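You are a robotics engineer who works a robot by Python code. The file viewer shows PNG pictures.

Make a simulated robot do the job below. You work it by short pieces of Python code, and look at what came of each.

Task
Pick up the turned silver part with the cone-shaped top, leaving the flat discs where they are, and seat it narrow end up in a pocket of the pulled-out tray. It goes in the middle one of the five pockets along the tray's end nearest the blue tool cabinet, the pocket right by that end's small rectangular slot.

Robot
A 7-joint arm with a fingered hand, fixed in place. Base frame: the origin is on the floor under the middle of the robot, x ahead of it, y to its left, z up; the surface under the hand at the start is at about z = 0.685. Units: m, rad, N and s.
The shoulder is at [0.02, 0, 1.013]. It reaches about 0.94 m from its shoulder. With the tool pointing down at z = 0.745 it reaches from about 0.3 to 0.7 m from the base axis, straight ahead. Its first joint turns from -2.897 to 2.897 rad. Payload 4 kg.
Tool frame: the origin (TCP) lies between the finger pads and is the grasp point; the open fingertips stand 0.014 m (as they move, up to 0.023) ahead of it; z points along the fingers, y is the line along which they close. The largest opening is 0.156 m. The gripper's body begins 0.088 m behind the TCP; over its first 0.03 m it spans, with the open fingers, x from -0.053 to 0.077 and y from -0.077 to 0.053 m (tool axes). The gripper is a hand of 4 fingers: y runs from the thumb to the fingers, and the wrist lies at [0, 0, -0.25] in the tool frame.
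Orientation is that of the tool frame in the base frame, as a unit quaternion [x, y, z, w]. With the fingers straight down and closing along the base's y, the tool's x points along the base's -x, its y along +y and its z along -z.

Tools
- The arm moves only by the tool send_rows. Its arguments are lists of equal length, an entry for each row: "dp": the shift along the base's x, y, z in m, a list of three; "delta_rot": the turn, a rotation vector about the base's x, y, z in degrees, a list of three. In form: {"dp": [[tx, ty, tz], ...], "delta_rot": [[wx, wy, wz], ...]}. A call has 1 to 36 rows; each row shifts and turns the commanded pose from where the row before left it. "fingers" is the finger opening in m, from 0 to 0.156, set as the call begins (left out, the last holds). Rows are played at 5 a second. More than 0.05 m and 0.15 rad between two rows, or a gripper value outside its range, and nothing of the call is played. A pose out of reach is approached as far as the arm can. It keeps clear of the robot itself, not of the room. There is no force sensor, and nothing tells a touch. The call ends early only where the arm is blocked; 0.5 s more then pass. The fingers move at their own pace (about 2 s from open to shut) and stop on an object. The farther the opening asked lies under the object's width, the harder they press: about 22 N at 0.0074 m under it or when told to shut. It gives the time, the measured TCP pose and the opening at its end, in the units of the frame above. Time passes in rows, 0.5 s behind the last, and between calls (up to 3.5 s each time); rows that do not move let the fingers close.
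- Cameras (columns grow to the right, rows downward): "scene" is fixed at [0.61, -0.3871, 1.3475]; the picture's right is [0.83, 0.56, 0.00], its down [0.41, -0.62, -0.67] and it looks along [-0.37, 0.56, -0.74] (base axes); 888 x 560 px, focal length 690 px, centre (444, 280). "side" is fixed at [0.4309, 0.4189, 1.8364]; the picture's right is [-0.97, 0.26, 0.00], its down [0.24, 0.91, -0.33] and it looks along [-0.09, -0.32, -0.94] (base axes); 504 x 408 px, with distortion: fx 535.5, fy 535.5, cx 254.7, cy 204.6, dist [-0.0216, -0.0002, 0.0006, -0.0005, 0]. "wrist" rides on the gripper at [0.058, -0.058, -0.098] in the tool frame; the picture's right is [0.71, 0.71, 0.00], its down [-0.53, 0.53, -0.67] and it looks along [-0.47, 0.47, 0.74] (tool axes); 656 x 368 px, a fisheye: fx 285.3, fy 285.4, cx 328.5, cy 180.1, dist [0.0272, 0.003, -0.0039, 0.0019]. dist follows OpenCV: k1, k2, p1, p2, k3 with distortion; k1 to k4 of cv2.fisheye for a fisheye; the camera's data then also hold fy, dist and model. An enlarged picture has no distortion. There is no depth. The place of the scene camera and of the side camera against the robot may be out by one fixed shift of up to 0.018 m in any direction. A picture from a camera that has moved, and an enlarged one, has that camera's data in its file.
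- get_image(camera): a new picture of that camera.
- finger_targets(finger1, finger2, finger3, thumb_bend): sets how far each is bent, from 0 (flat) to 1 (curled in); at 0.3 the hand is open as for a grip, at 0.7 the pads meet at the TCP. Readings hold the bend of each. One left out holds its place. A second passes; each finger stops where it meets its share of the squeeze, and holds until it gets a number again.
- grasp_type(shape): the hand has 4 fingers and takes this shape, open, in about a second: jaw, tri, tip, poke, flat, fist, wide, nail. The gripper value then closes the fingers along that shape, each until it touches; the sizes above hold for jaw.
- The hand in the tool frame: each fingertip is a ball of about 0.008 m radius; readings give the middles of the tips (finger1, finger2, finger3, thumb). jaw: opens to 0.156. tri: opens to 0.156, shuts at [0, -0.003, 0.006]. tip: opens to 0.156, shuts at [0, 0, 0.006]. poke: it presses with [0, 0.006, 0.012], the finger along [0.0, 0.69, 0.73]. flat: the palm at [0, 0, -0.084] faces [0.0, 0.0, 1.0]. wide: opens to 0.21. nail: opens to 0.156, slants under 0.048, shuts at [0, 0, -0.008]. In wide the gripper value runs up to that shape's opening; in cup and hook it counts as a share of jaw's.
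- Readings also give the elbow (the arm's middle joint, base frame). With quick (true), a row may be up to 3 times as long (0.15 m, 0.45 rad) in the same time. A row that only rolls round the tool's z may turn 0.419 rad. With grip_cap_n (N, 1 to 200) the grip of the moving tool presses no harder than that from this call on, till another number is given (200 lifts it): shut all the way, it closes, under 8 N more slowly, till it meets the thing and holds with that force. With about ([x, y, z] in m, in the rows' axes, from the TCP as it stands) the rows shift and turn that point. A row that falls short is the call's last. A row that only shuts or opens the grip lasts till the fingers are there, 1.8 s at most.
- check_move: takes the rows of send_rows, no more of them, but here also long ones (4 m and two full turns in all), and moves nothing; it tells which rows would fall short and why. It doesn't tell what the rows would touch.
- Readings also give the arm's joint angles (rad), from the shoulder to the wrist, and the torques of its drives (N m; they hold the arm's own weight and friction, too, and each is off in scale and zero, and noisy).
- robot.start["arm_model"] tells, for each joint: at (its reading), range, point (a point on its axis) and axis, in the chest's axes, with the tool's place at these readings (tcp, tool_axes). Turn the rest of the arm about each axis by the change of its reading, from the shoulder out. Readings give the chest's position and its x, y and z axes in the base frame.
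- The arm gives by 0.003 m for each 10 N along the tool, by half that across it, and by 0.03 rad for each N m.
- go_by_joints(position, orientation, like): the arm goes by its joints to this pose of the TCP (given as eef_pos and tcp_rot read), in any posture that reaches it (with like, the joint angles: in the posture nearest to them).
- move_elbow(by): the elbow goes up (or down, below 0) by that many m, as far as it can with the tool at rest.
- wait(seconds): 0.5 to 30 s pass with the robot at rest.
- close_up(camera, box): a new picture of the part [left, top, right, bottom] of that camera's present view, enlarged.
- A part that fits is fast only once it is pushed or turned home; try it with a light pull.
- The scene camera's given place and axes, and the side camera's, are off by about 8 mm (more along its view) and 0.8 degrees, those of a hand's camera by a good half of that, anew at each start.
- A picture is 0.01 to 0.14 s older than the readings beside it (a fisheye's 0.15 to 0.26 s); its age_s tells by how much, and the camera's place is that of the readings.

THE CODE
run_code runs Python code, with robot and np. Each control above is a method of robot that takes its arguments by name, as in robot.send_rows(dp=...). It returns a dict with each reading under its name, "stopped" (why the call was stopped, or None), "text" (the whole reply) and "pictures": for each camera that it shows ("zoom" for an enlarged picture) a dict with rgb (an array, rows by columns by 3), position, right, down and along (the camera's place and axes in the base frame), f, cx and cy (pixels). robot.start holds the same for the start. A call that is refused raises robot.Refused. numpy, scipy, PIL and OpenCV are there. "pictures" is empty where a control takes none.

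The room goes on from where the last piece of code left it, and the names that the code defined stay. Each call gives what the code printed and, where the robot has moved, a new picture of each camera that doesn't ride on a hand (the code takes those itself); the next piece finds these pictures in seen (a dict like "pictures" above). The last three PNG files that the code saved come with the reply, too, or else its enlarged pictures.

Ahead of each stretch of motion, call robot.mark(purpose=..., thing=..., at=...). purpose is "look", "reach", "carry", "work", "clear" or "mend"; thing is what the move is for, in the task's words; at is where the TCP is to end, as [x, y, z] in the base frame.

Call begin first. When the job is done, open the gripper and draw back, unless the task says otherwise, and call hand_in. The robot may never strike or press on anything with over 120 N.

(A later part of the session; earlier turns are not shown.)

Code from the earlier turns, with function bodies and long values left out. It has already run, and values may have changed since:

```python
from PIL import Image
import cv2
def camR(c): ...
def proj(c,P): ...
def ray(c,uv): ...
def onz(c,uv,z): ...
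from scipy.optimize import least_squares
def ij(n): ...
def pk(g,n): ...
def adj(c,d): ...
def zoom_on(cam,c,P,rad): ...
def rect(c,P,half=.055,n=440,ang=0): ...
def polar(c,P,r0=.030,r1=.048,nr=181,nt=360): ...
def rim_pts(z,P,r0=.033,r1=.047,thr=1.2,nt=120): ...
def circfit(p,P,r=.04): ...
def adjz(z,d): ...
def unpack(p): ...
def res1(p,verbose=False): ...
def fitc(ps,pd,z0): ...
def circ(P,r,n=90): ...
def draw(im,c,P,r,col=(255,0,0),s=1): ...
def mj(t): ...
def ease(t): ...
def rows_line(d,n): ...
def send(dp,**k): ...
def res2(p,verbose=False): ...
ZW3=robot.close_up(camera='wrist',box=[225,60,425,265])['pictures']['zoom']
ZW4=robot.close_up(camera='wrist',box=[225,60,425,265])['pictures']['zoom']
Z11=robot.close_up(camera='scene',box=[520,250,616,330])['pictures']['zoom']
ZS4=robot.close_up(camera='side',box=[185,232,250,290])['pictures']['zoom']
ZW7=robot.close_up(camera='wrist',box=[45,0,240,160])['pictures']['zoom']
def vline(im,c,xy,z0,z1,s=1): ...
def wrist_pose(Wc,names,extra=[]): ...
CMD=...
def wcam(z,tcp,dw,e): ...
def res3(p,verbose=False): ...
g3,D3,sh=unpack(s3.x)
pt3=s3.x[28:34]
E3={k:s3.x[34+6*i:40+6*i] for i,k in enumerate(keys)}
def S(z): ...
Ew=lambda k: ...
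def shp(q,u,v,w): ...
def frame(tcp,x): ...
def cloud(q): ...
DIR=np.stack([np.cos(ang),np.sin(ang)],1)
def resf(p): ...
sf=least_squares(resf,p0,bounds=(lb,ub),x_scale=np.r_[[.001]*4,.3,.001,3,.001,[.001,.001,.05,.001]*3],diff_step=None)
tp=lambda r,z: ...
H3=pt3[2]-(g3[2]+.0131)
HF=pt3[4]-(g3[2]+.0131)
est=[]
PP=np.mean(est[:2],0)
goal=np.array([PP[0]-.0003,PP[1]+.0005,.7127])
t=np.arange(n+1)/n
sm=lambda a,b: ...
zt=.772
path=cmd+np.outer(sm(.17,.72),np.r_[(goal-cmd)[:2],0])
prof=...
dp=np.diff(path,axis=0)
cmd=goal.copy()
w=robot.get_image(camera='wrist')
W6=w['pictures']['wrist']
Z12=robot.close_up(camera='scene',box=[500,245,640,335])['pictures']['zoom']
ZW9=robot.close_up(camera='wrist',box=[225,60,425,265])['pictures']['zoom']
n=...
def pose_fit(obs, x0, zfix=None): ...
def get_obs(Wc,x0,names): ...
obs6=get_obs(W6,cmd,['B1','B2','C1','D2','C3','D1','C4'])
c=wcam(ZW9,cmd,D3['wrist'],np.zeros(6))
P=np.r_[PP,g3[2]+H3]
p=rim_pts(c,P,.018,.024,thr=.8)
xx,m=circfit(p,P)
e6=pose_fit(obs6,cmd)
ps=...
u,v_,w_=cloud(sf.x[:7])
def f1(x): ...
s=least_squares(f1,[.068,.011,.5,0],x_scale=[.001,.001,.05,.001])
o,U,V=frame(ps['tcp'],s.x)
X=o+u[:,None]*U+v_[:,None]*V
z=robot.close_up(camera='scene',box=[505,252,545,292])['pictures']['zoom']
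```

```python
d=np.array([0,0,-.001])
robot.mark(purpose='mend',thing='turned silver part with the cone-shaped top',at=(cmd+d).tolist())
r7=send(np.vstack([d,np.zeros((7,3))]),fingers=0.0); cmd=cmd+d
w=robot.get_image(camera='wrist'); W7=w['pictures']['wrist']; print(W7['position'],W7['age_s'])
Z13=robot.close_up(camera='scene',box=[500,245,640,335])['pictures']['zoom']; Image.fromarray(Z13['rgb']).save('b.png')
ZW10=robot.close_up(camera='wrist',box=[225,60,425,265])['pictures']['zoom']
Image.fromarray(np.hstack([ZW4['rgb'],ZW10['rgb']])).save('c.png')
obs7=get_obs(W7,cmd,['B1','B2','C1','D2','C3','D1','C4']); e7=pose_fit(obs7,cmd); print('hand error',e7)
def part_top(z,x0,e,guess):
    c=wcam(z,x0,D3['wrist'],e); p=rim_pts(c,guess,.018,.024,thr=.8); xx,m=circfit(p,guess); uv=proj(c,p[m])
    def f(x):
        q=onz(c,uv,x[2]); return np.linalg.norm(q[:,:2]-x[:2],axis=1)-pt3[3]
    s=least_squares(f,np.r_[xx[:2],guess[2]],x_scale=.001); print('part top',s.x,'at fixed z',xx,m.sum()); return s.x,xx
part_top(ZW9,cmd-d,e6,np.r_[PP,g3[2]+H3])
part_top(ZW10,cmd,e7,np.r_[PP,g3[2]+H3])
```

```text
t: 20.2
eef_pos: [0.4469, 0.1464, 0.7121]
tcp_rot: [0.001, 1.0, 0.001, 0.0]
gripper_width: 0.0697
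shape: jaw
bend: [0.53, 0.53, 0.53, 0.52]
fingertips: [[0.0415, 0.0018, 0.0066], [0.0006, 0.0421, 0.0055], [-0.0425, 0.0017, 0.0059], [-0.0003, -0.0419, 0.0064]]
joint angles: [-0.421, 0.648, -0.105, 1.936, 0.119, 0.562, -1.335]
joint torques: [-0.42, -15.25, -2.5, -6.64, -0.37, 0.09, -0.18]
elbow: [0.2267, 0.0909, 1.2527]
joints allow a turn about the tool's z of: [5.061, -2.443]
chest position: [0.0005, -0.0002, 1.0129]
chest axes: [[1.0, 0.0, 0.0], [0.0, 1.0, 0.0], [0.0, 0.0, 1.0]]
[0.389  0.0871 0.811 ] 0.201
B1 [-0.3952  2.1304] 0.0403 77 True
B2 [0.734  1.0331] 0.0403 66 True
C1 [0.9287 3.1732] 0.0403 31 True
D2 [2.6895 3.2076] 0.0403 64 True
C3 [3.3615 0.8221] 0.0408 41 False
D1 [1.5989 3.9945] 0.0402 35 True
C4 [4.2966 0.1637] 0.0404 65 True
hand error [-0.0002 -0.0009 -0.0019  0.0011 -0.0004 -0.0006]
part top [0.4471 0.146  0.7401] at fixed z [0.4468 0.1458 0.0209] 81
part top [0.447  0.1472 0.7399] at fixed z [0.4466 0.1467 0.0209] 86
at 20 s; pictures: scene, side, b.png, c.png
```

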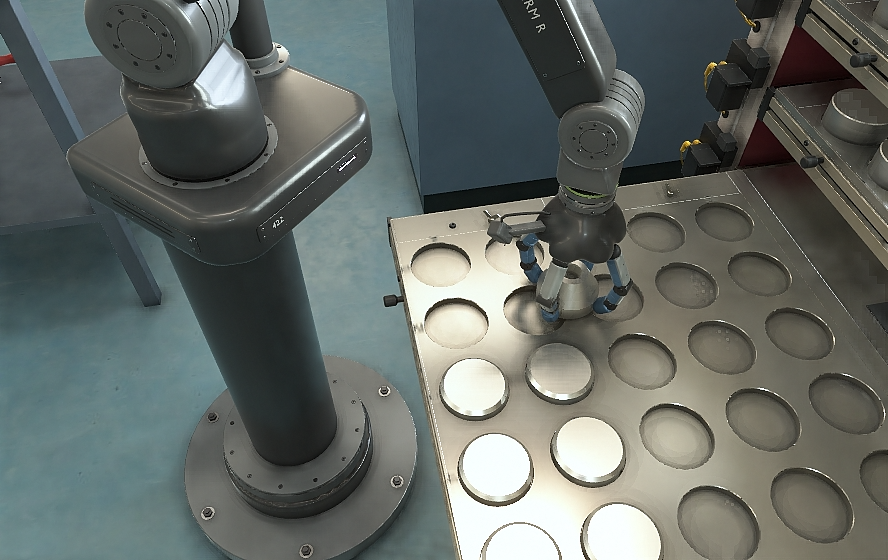

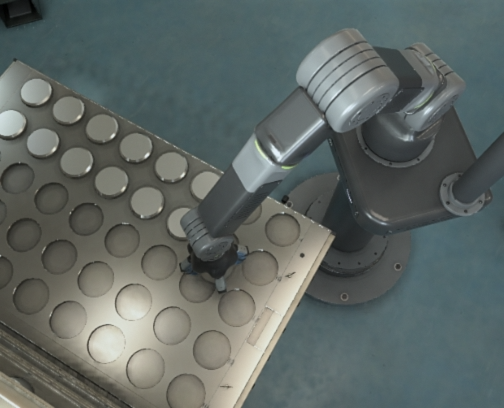

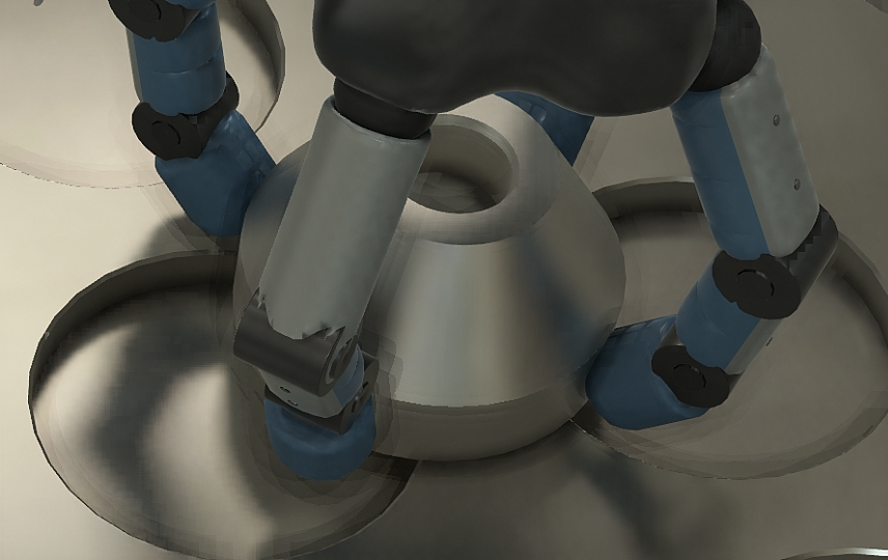

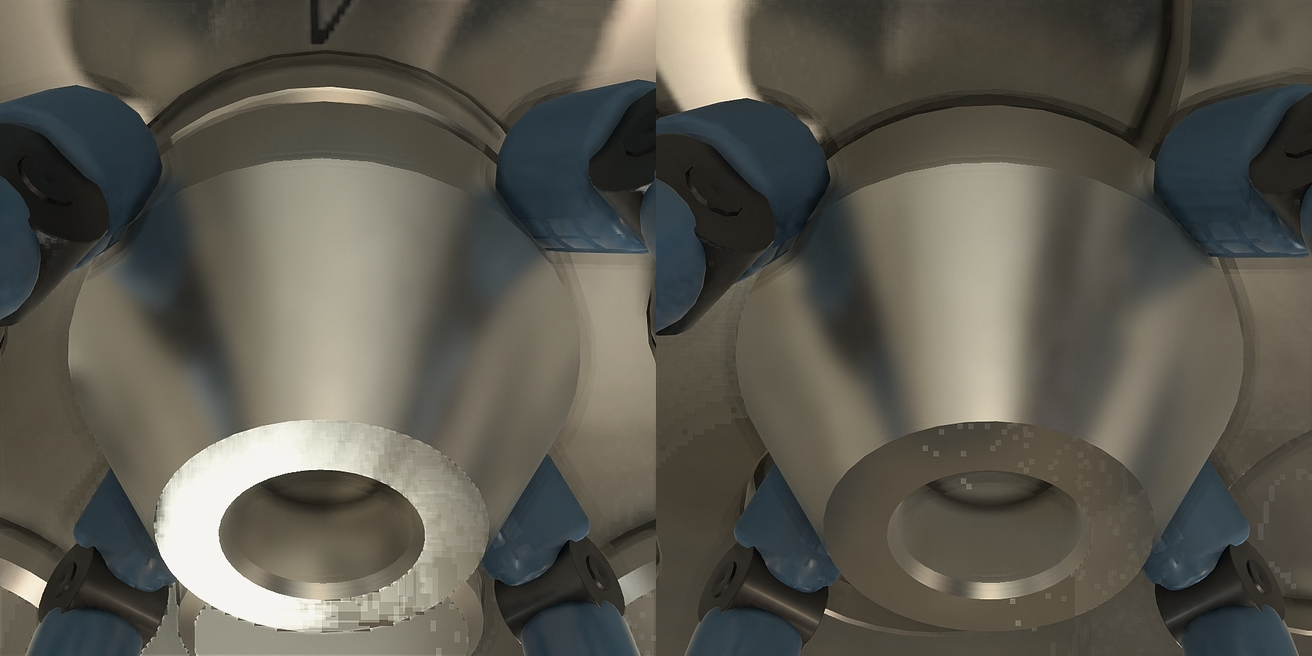

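```python
C1=pk(g3,'C1'); dxy=C1[:2]-np.array([.447,.1473]); print(dxy)
n=15; t=np.arange(n+1)/n; sm=lambda a,b:ease(np.clip((t-a)/(b-a),0,1))
path=np.outer(sm(.14,1),np.r_[dxy,0]); path[:,2]=.0055*sm(0,.2)-.0015*sm(.75,1)
robot.mark(purpose='carry',thing='turned silver part with the cone-shaped top',at=(cmd+np.r_[dxy,0]).tolist())
r8=send(np.vstack([np.diff(path,axis=0),np.zeros((1,3))])); cmd=cmd+path[-1]; print(cmd)
w=robot.get_image(camera='wrist'); W8=w['pictures']['wrist']; print(W8['position'],W8['age_s'])
Z14=robot.close_up(camera='scene',box=[535,200,645,275])['pictures']['zoom']; Image.fromarray(Z14['rgb']).save('b.png')
ZW11=robot.close_up(camera='wrist',box=[225,60,425,265])['pictures']['zoom']
Image.fromarray(np.hstack([ZW10['rgb'],ZW11['rgb']])).save('c.png')
ZW12=robot.close_up(camera='wrist',box=[262,62,392,135])['pictures']['zoom']; Image.fromarray(cv2.resize(ZW12['rgb'][120:520],None,fx=2,fy=2,interpolation=cv2.INTER_CUBIC)).save('a.png')
obs8=get_obs(W8,cmd,['B1','B2','C2','D2','C3','D3','E1','E3']); e8=pose_fit(obs8,cmd); print('hand error',e8)
part_top(ZW11,cmd,e8,np.r_[C1[:2],g3[2]+H3+.004]); print(C1)
```

```text
[-0.0201  0.0999]
t: 23.6
eef_pos: [0.4269, 0.2458, 0.7168]
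tcp_rot: [0.001, 1.0, 0.0, 0.0]
gripper_width: 0.0697
shape: jaw
bend: [0.53, 0.53, 0.53, 0.52]
fingertips: [[0.0419, -0.0008, 0.0065], [0.0006, 0.0421, 0.0055], [-0.0426, -0.0004, 0.0061], [-0.0002, -0.0434, 0.0063]]
joint angles: [-0.623, 0.682, -0.091, 1.845, 0.099, 0.618, -1.1]
joint torques: [0.38, -16.65, -1.55, -6.96, -0.2, -0.02, -0.16]
elbow: [0.2127, 0.1335, 1.2443]
joints allow a turn about the tool's z of: [4.712, -2.618]
chest position: [0.0005, -0.0002, 1.0129]
chest axes: [[1.0, 0.0, 0.0], [0.0, 1.0, 0.0], [0.0, 0.0, 1.0]]
[0.4266 0.2463 0.7157]
[0.3686 0.1888 0.8147] 0.182
B1 [ 0.1907 -0.0805] 0.0398 51 True
B2 [0.3565 0.0152] 0.0397 74 True
C2 [0.4145 0.1153] 0.0397 71 True
D2 [0.1506 0.6711] 0.0399 28 True
C3 [0.3489 0.2466] 0.0397 108 True
D3 [0.1159 0.9821] 0.0403 41 True
E1 [0.2337 0.3796] 0.0398 86 True
E3 [ 1677.3835 -3354.4163] 3.7846 13 False
hand error [-0.0002  0.0001  0.     -0.0005  0.0001 -0.0013]
part top [0.4269 0.2478 0.7456] at fixed z [0.428  0.2489 0.0214] 92
[0.4269 0.2472 0.6939]
at 24 s; pictures: scene, side, b.png, c.png, a.png
```

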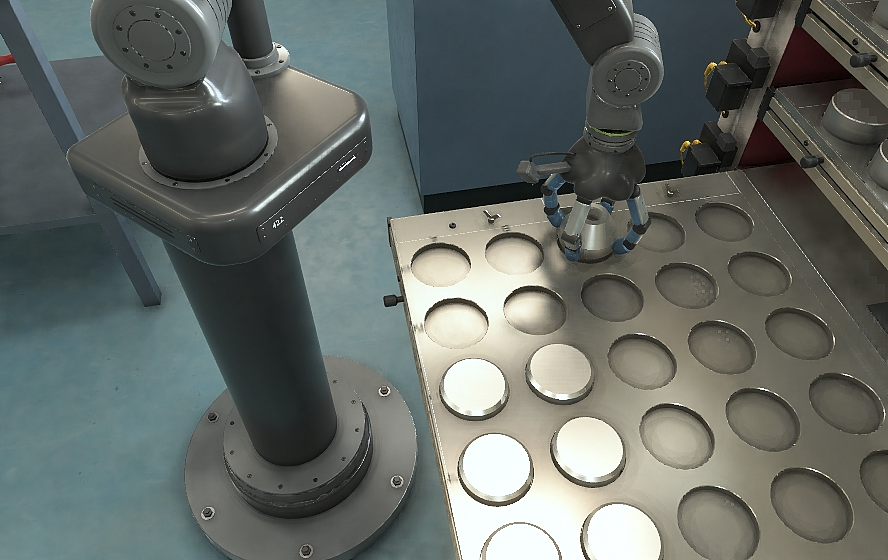

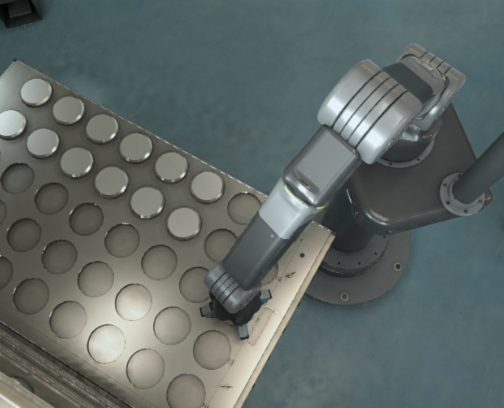

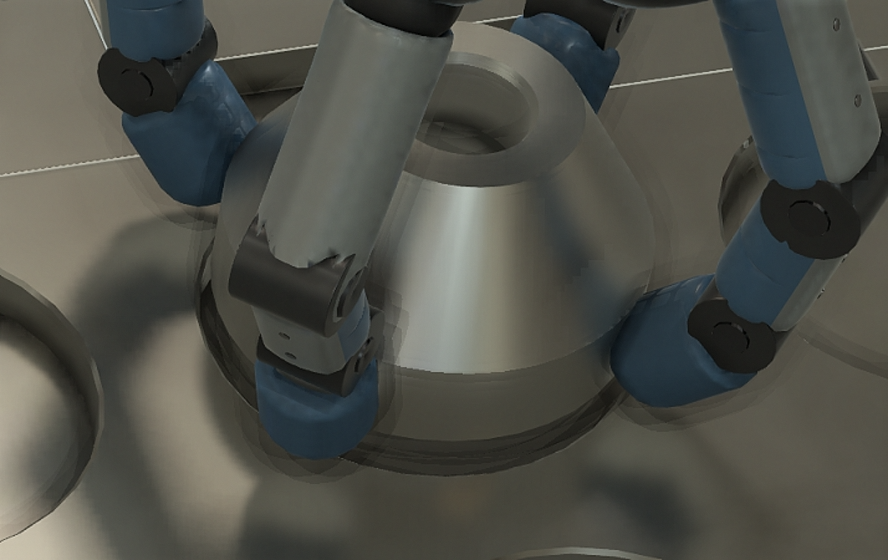

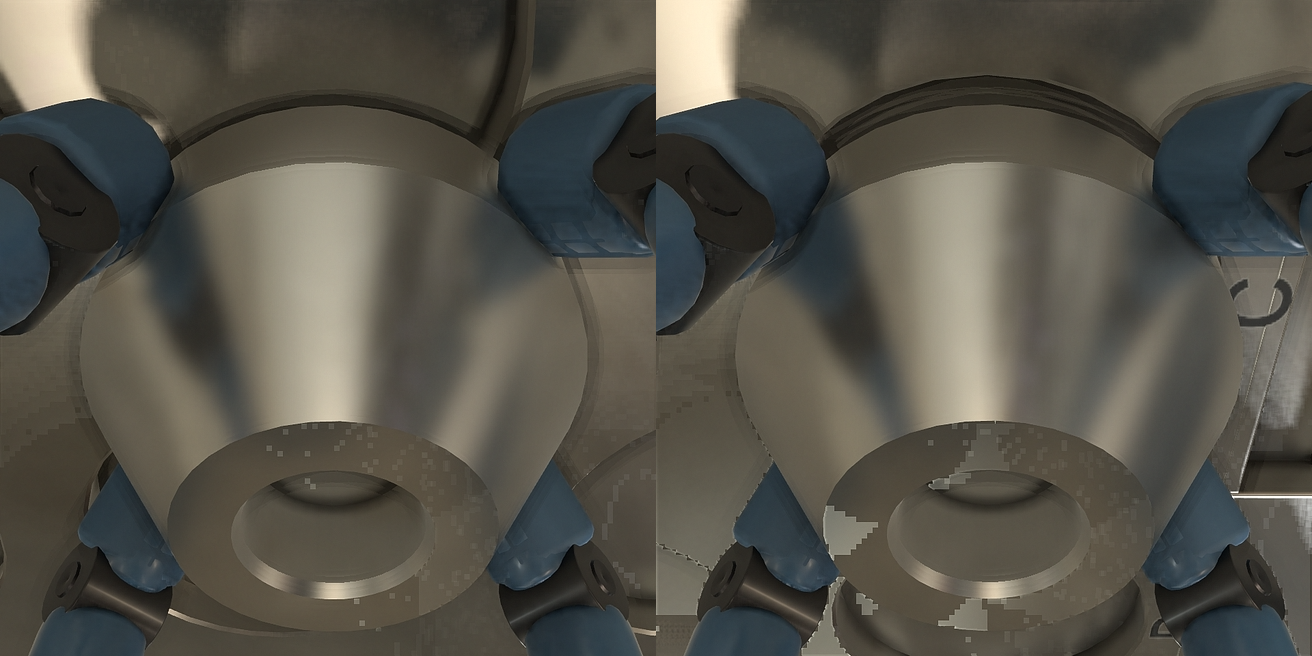

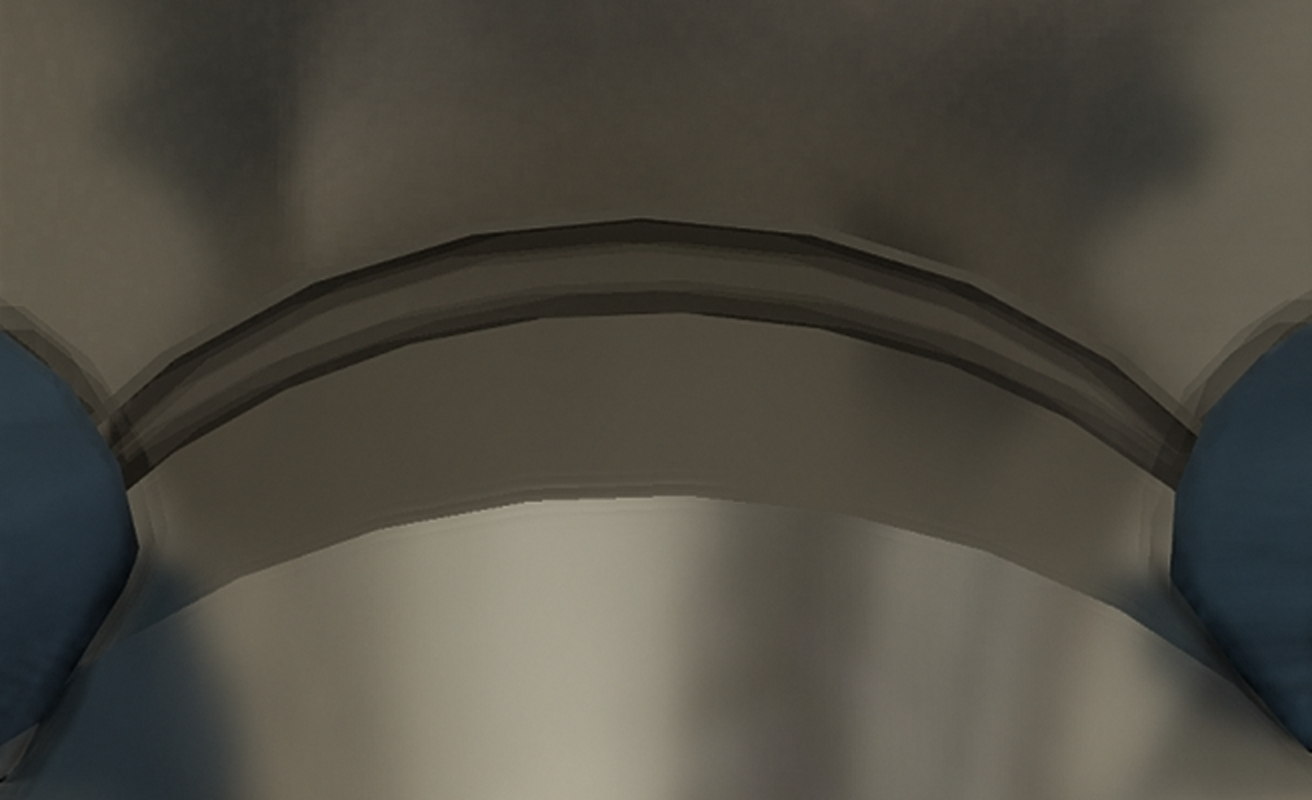

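```python
c14=S(Z14); zt=.7459
P=np.r_[C1[:2],zt]; p=rim_pts(c14,P,.018,.024,thr=.8); xx,m=circfit(p,P); print('scene top',xx,m.sum())
uv=proj(c14,p[m]); s=least_squares(lambda x:np.linalg.norm(onz(c14,uv,zt)[:,:2]-x,axis=1)-pt3[3],xx[:2]); print('fixed r',s.x)
im=cv2.resize(np.clip(Z14['rgb']*1.5,0,255).astype(np.uint8),None,fx=1.5,fy=1.5,interpolation=cv2.INTER_CUBIC)
pc=np.array([.4269,.2478])
draw(im,c14,C1,g3[6],(0,255,0),1.5); draw(im,c14,np.r_[pc,zt],pt3[3],s=1.5); draw(im,c14,np.r_[pc,zt-H3+HF],pt3[5],s=1.5); draw(im,c14,np.r_[pc,zt-H3+.001],pt3[5],s=1.5)
Image.fromarray(im).save('a.png')
c=wcam(ZW12,cmd,D3['wrist'],e8)
rim=np.array([(175,358),(310,284),(475,234),(642,218),(812,235),(970,286),(1112,360)])/2+[0,120]
bot=np.array([(180,452),(290,388),(410,342),(545,317),(685,313),(820,327),(950,363),(1070,417),(1150,470)])/2+[0,120]
cb=np.array([(242,577),(378,529),(530,502),(690,495),(985,549),(1115,606)])/2+[0,120]
for nm,uv,zz,rr in(('rim',rim,g3[2],g3[6]+.0001),('bottom',bot,zt-H3+.001,pt3[5]),('cone base',cb,zt-H3+HF,pt3[5])):
    s=least_squares(lambda x:np.linalg.norm(onz(c,uv,zz)[:,:2]-x,axis=1)-rr,C1[:2]); print(nm,s.x,(s.x-C1[:2])*1e3,s.fun*1e3)
```

```text
scene top [0.4267 0.2479 0.0211] 51
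fixed r [0.4268 0.2478]
rim [0.4272 0.2476] [0.3785 0.4395] [-0.0832 -0.0034  0.047   0.0758  0.063  -0.0972 -0.0245]
bottom [0.4265 0.2477] [-0.3118  0.476 ] [-0.0548  0.0119  0.0883  0.0092 -0.0618  0.0004 -0.0121  0.0238 -0.0089]
cone base [0.4265 0.2476] [-0.3577  0.421 ] [ 0.0158  0.0208 -0.0504 -0.003   0.0216 -0.002 ]
at 24 s; pictures: a.png
```

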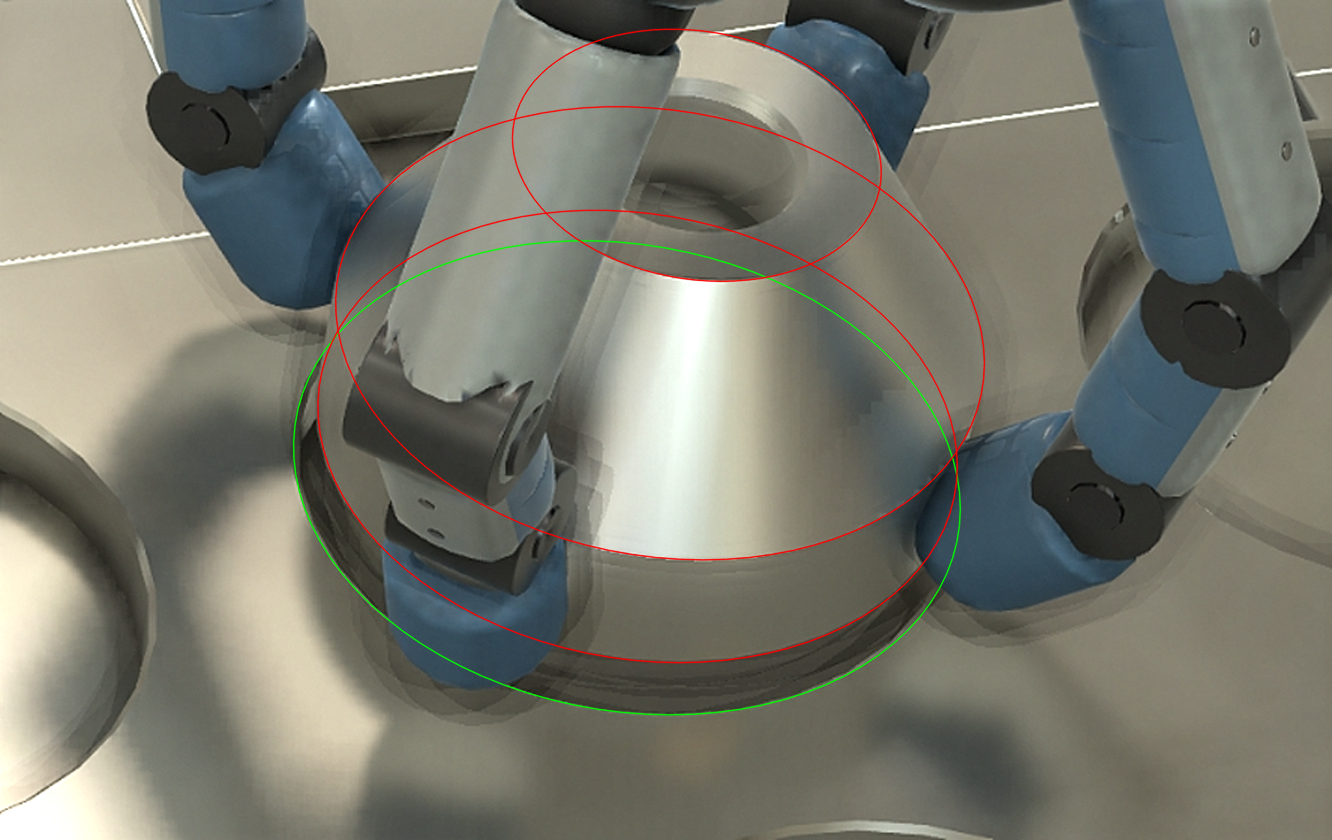

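```python
d=np.array([.00035,-.00035,-.0068]); n=5; t=np.arange(n+1)/n
path=np.outer(ease(np.minimum(1,t*2)),d); path[:,2]=d[2]*ease(t)
robot.mark(purpose='carry',thing='turned silver part with the cone-shaped top',at=(cmd+d).tolist())
r9=send(np.diff(path,axis=0)); cmd=cmd+d; print(cmd)
def look(tag=''):
    global Wn,Zs,Zw,Zw2,en
    Wn=robot.get_image(camera='wrist')['pictures']['wrist']
    Zs=robot.close_up(camera='scene',box=[535,200,645,275])['pictures']['zoom']; Image.fromarray(np.clip(Zs['rgb']*1.4,0,255).astype(np.uint8)).save('b.png')
    Zw=robot.close_up(camera='wrist',box=[225,60,425,265])['pictures']['zoom']
    Image.fromarray(np.hstack([ZW11['rgb'],Zw['rgb']])).save('c.png')
    Zw2=robot.close_up(camera='wrist',box=[262,62,392,135])['pictures']['zoom']; Image.fromarray(cv2.resize(Zw2['rgb'][120:520],None,fx=2,fy=2,interpolation=cv2.INTER_CUBIC)).save('a.png')
    en=pose_fit(get_obs(Wn,cmd,['B1','B2','C2','C3','D3','E1']),cmd); print('hand error',en)
look()
part_top(Zw,cmd,en,np.r_[C1[:2],g3[2]+H3-.001]); print(C1,g3[2]+H3)
```

```text
t: 25.5
eef_pos: [0.4265, 0.2452, 0.71]
tcp_rot: [0.001, 1.0, 0.0, 0.0]
gripper_width: 0.0697
shape: jaw
bend: [0.53, 0.53, 0.53, 0.52]
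fingertips: [[0.0419, -0.0008, 0.0065], [0.0006, 0.0421, 0.0055], [-0.0426, -0.0004, 0.0061], [-0.0002, -0.0434, 0.0063]]
joint angles: [-0.618, 0.698, -0.089, 1.843, 0.099, 0.606, -1.103]
joint torques: [0.69, -16.16, -1.67, -7.13, -0.22, -0.06, -0.16]
elbow: [0.215, 0.1343, 1.2414]
joints allow a turn about the tool's z of: [4.712, -2.618]
chest position: [0.0005, -0.0002, 1.0129]
chest axes: [[1.0, 0.0, 0.0], [0.0, 1.0, 0.0], [0.0, 0.0, 1.0]]
[0.427  0.246  0.7089]
B1 [ 0.6019 -0.4757] 0.0396 55 True
B2 [ 0.434  -0.1293] 0.0395 71 True
C2 [ 0.3099 -0.3632] 0.0396 69 True
C3 [-0.1629 -0.0847] 0.0395 94 True
D3 [-0.7376  0.5696] 0.0402 39 True
E1 [-0.3884 -1.2307] 0.0396 79 True
hand error [-0.0006  0.0005  0.0005  0.0001  0.     -0.0007]
part top [0.4268 0.2476 0.7394] at fixed z [0.4268 0.2476 0.021 ] 82
[0.4269 0.2472 0.6939] 0.7404051448548783
at 26 s; pictures: scene, side, b.png, c.png, a.png
```

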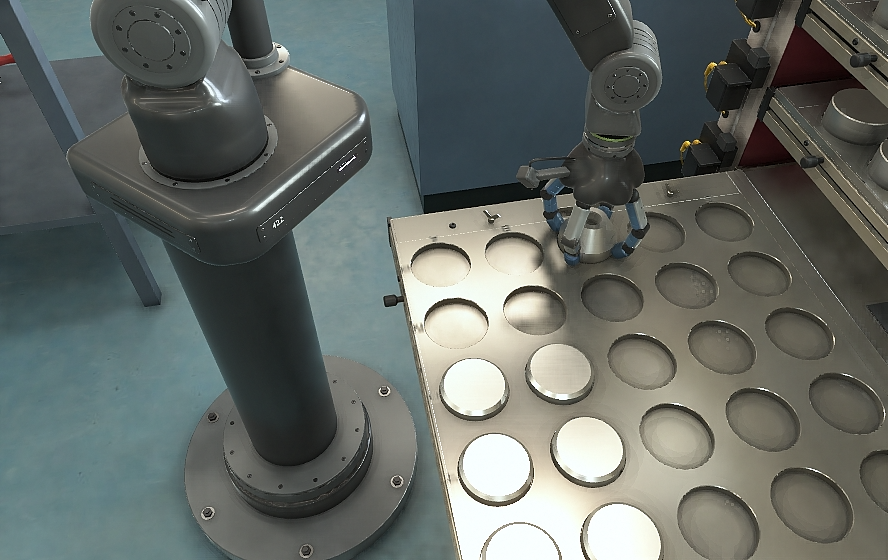

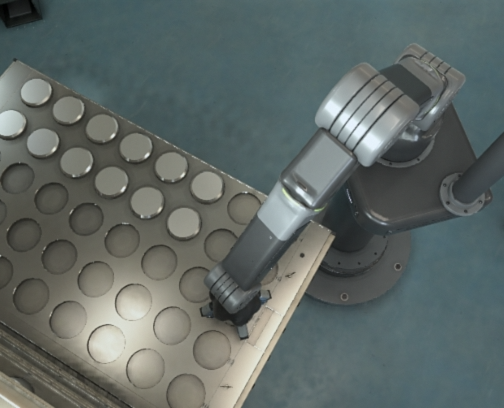

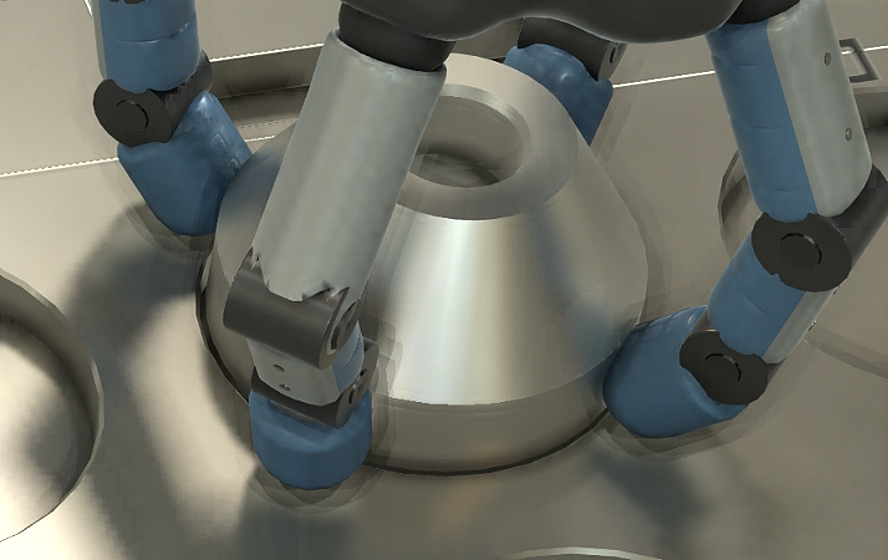

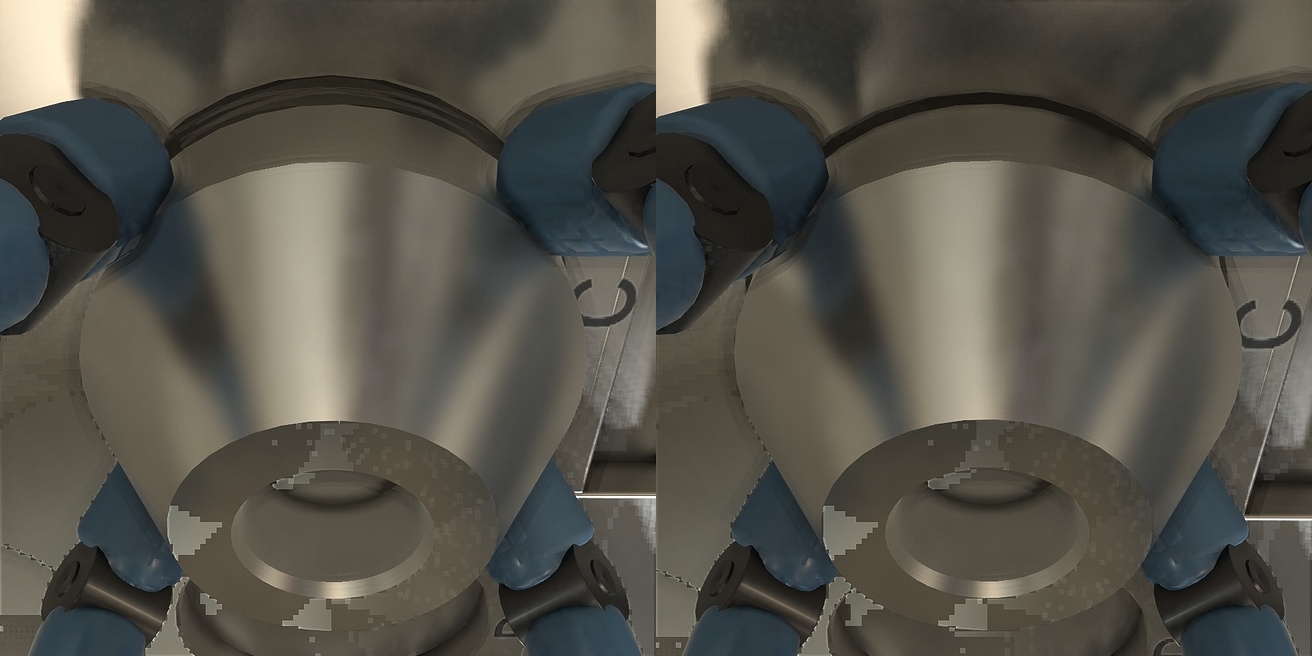

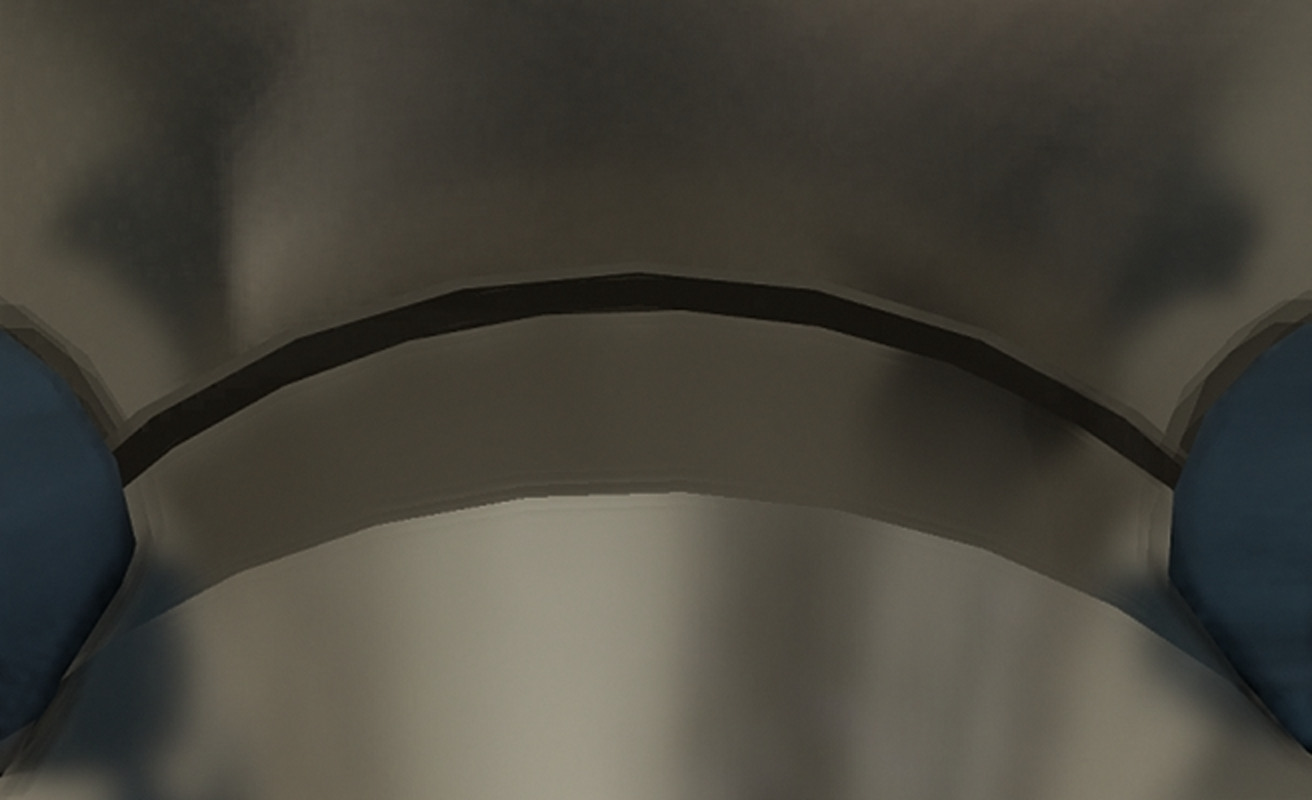

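```python
d=np.array([0,0,-.0015])
robot.mark(purpose='carry',thing='turned silver part with the cone-shaped top',at=(cmd+d).tolist())
r10=send(rows_line(d,2)); cmd=cmd+d
r11=send(np.zeros((6,3)),grip_cap_n=1.5)
look()
for dz in(-.002,-.010):
    try: part_top(Zw,cmd,en,np.r_[C1[:2],g3[2]+H3+dz])
    except Exception as e: print(e)
```

```text
t: 26.3
eef_pos: [0.4266, 0.2454, 0.7098]
tcp_rot: [0.001, 1.0, 0.001, 0.0]
gripper_width: 0.0698
shape: jaw
bend: [0.53, 0.53, 0.53, 0.52]
fingertips: [[0.0419, -0.0008, 0.0065], [0.0006, 0.0421, 0.0055], [-0.0426, -0.0004, 0.0061], [-0.0002, -0.0434, 0.0063]]
joint angles: [-0.616, 0.698, -0.087, 1.841, 0.101, 0.604, -1.103]
joint torques: [0.59, -14.14, -1.82, -6.05, -0.4, -0.28, -0.21]
elbow: [0.215, 0.1343, 1.2414]
joints allow a turn about the tool's z of: [4.712, -2.618]
chest position: [0.0005, -0.0002, 1.0129]
chest axes: [[1.0, 0.0, 0.0], [0.0, 1.0, 0.0], [0.0, 0.0, 1.0]]
t: 28.0
eef_pos: [0.4269, 0.2451, 0.7101]
tcp_rot: [0.001, 1.0, 0.001, 0.001]
gripper_width: 0.072
shape: jaw
bend: [0.52, 0.52, 0.52, 0.51]
fingertips: [[0.0442, 0.0006, 0.0066], [-0.0004, 0.0432, 0.0063], [-0.0438, -0.0001, 0.0058], [-0.0004, -0.0452, 0.0075]]
joint angles: [-0.616, 0.698, -0.087, 1.841, 0.099, 0.604, -1.105]
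joint torques: [0.05, -13.23, -1.54, -4.98, -0.28, 0.04, -0.15]
elbow: [0.215, 0.1343, 1.2414]
joints allow a turn about the tool's z of: [4.712, -2.618]
chest position: [0.0005, -0.0002, 1.0129]
chest axes: [[1.0, 0.0, 0.0], [0.0, 1.0, 0.0], [0.0, 0.0, 1.0]]
B1 [-0.1258  0.2028] 0.0393 54 True
B2 [-0.7947  1.0483] 0.0393 67 True
C2 [-1.5919  0.3476] 0.0393 65 True
C3 [-2.5345  1.0428] 0.0392 98 True
D3 [-3.7594  0.6823] 0.0394 22 False
E1 [-3.2287 -2.9328] 0.0392 68 True
hand error [ 0.0001 -0.0003  0.0014  0.0015 -0.0003  0.    ]
part top [0.4284 0.2473 0.7373] at fixed z [0.4274 0.2463 0.0207] 75
part top [0.4641 0.2825 0.6966] at fixed z [0.4341 0.2532 0.0145] 34
at 28 s; pictures: scene, side, b.png, c.png, a.png
```

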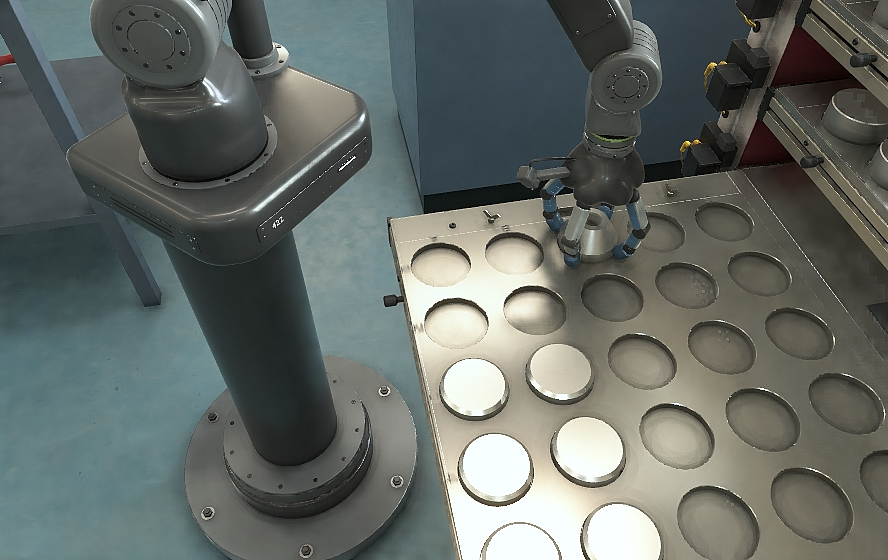

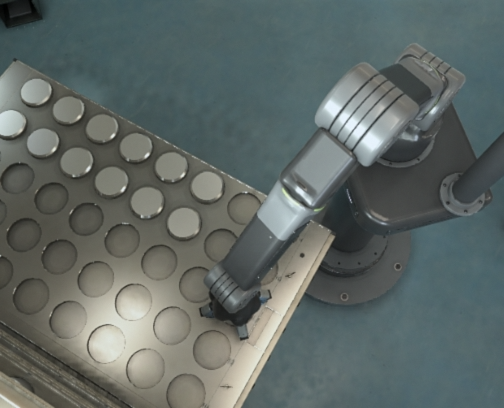

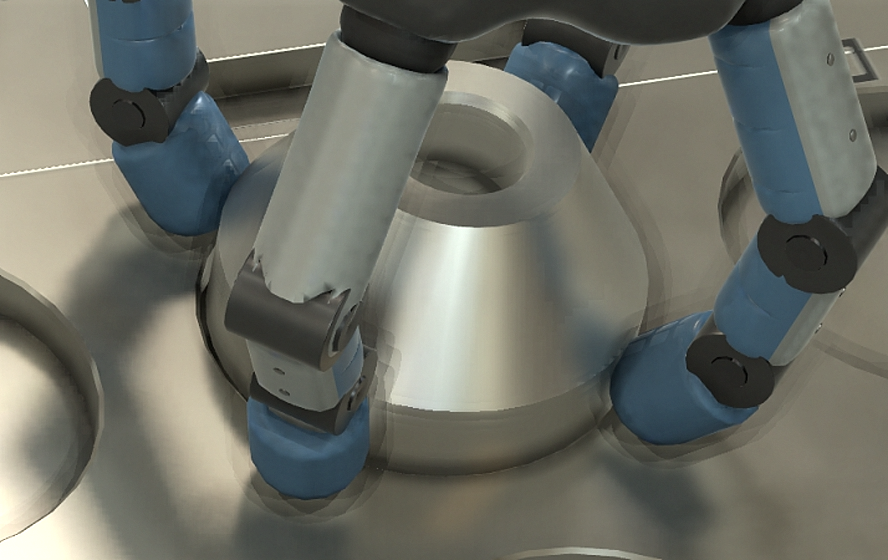

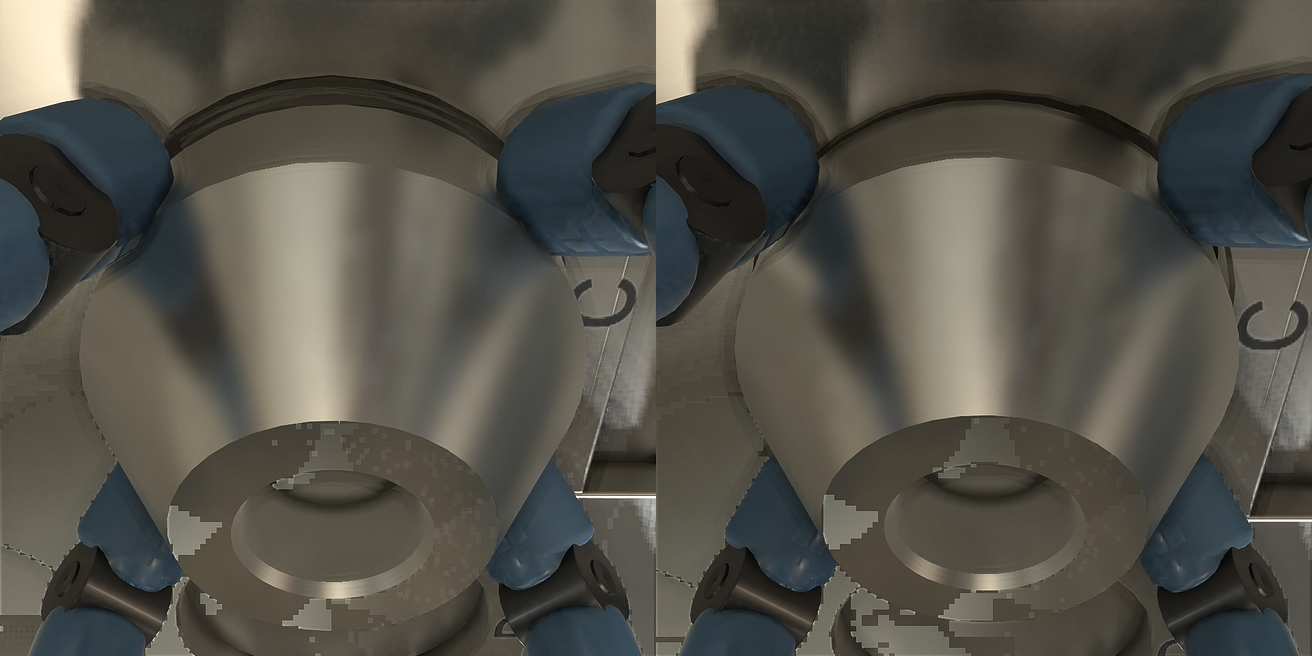

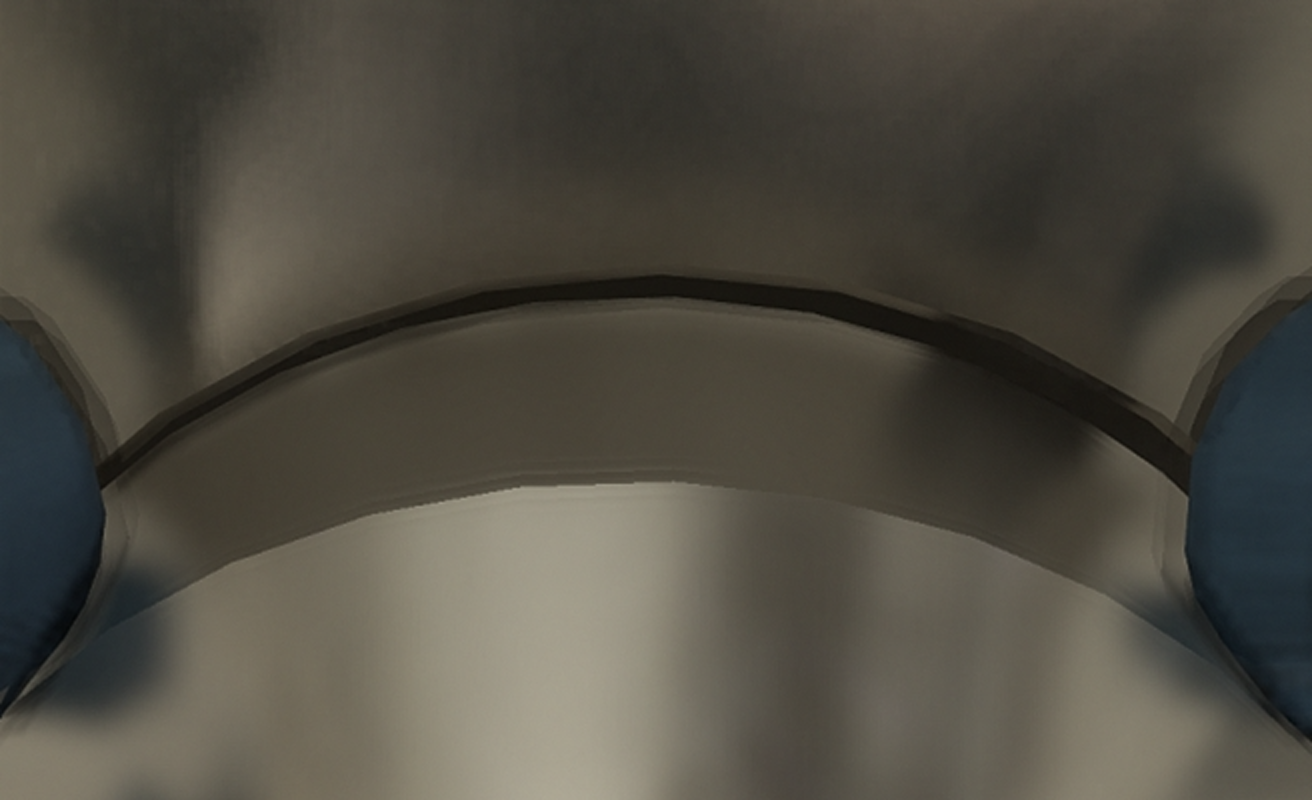

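```python
d=np.array([0,0,.005])
robot.mark(purpose='clear',thing='turned silver part with the cone-shaped top',at=(cmd+[0,0,.11]).tolist())
r12=send(np.vstack([np.zeros((1,3)),rows_line(d,4)]),fingers=.098); cmd=cmd+d
look()
for dz in(-.010,-.005):
    try: part_top(Zw,cmd,en,np.r_[C1[:2],g3[2]+H3+dz])
    except Exception as e: print(e)
```

```text
t: 32.2
eef_pos: [0.4254, 0.2458, 0.7135]
tcp_rot: [0.001, 1.0, 0.0, 0.001]
gripper_width: 0.0974
shape: jaw
bend: [0.45, 0.45, 0.45, 0.45]
fingertips: [[0.0572, 0.0004, 0.0059], [-0.001, 0.0567, 0.0062], [-0.0572, 0.0009, 0.0057], [-0.0004, -0.0571, 0.0061]]
joint angles: [-0.618, 0.689, -0.089, 1.845, 0.098, 0.611, -1.101]
joint torques: [0.28, -15.12, -1.39, -5.31, -0.27, 0.06, -0.18]
elbow: [0.215, 0.1353, 1.2398]
joints allow a turn about the tool's z of: [4.712, -2.618]
chest position: [0.0005, -0.0002, 1.0129]
chest axes: [[1.0, 0.0, 0.0], [0.0, 1.0, 0.0], [0.0, 0.0, 1.0]]
B1 [ 0.6882 -0.2122] 0.04 53 True
B2 [ 1.2554 -0.5815] 0.04 73 True
C2 [1.6376 0.0449] 0.04 66 True
C3 [ 2.0846 -0.4171] 0.04 77 True
D3 [2.2843 0.0519] 0.0398 28 True
E1 [1.8952 1.2926] 0.04 83 True
hand error [-0.0008  0.0001 -0.0008 -0.0001 -0.0005 -0.0009]
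part top [0.4274 0.2469 0.7305] at fixed z [0.4274 0.247  0.0211] 92
part top [0.4203 0.2409 0.7433] at fixed z [0.4269 0.2473 0.0236] 34
at 32 s; pictures: scene, side, b.png, c.png, a.png
```

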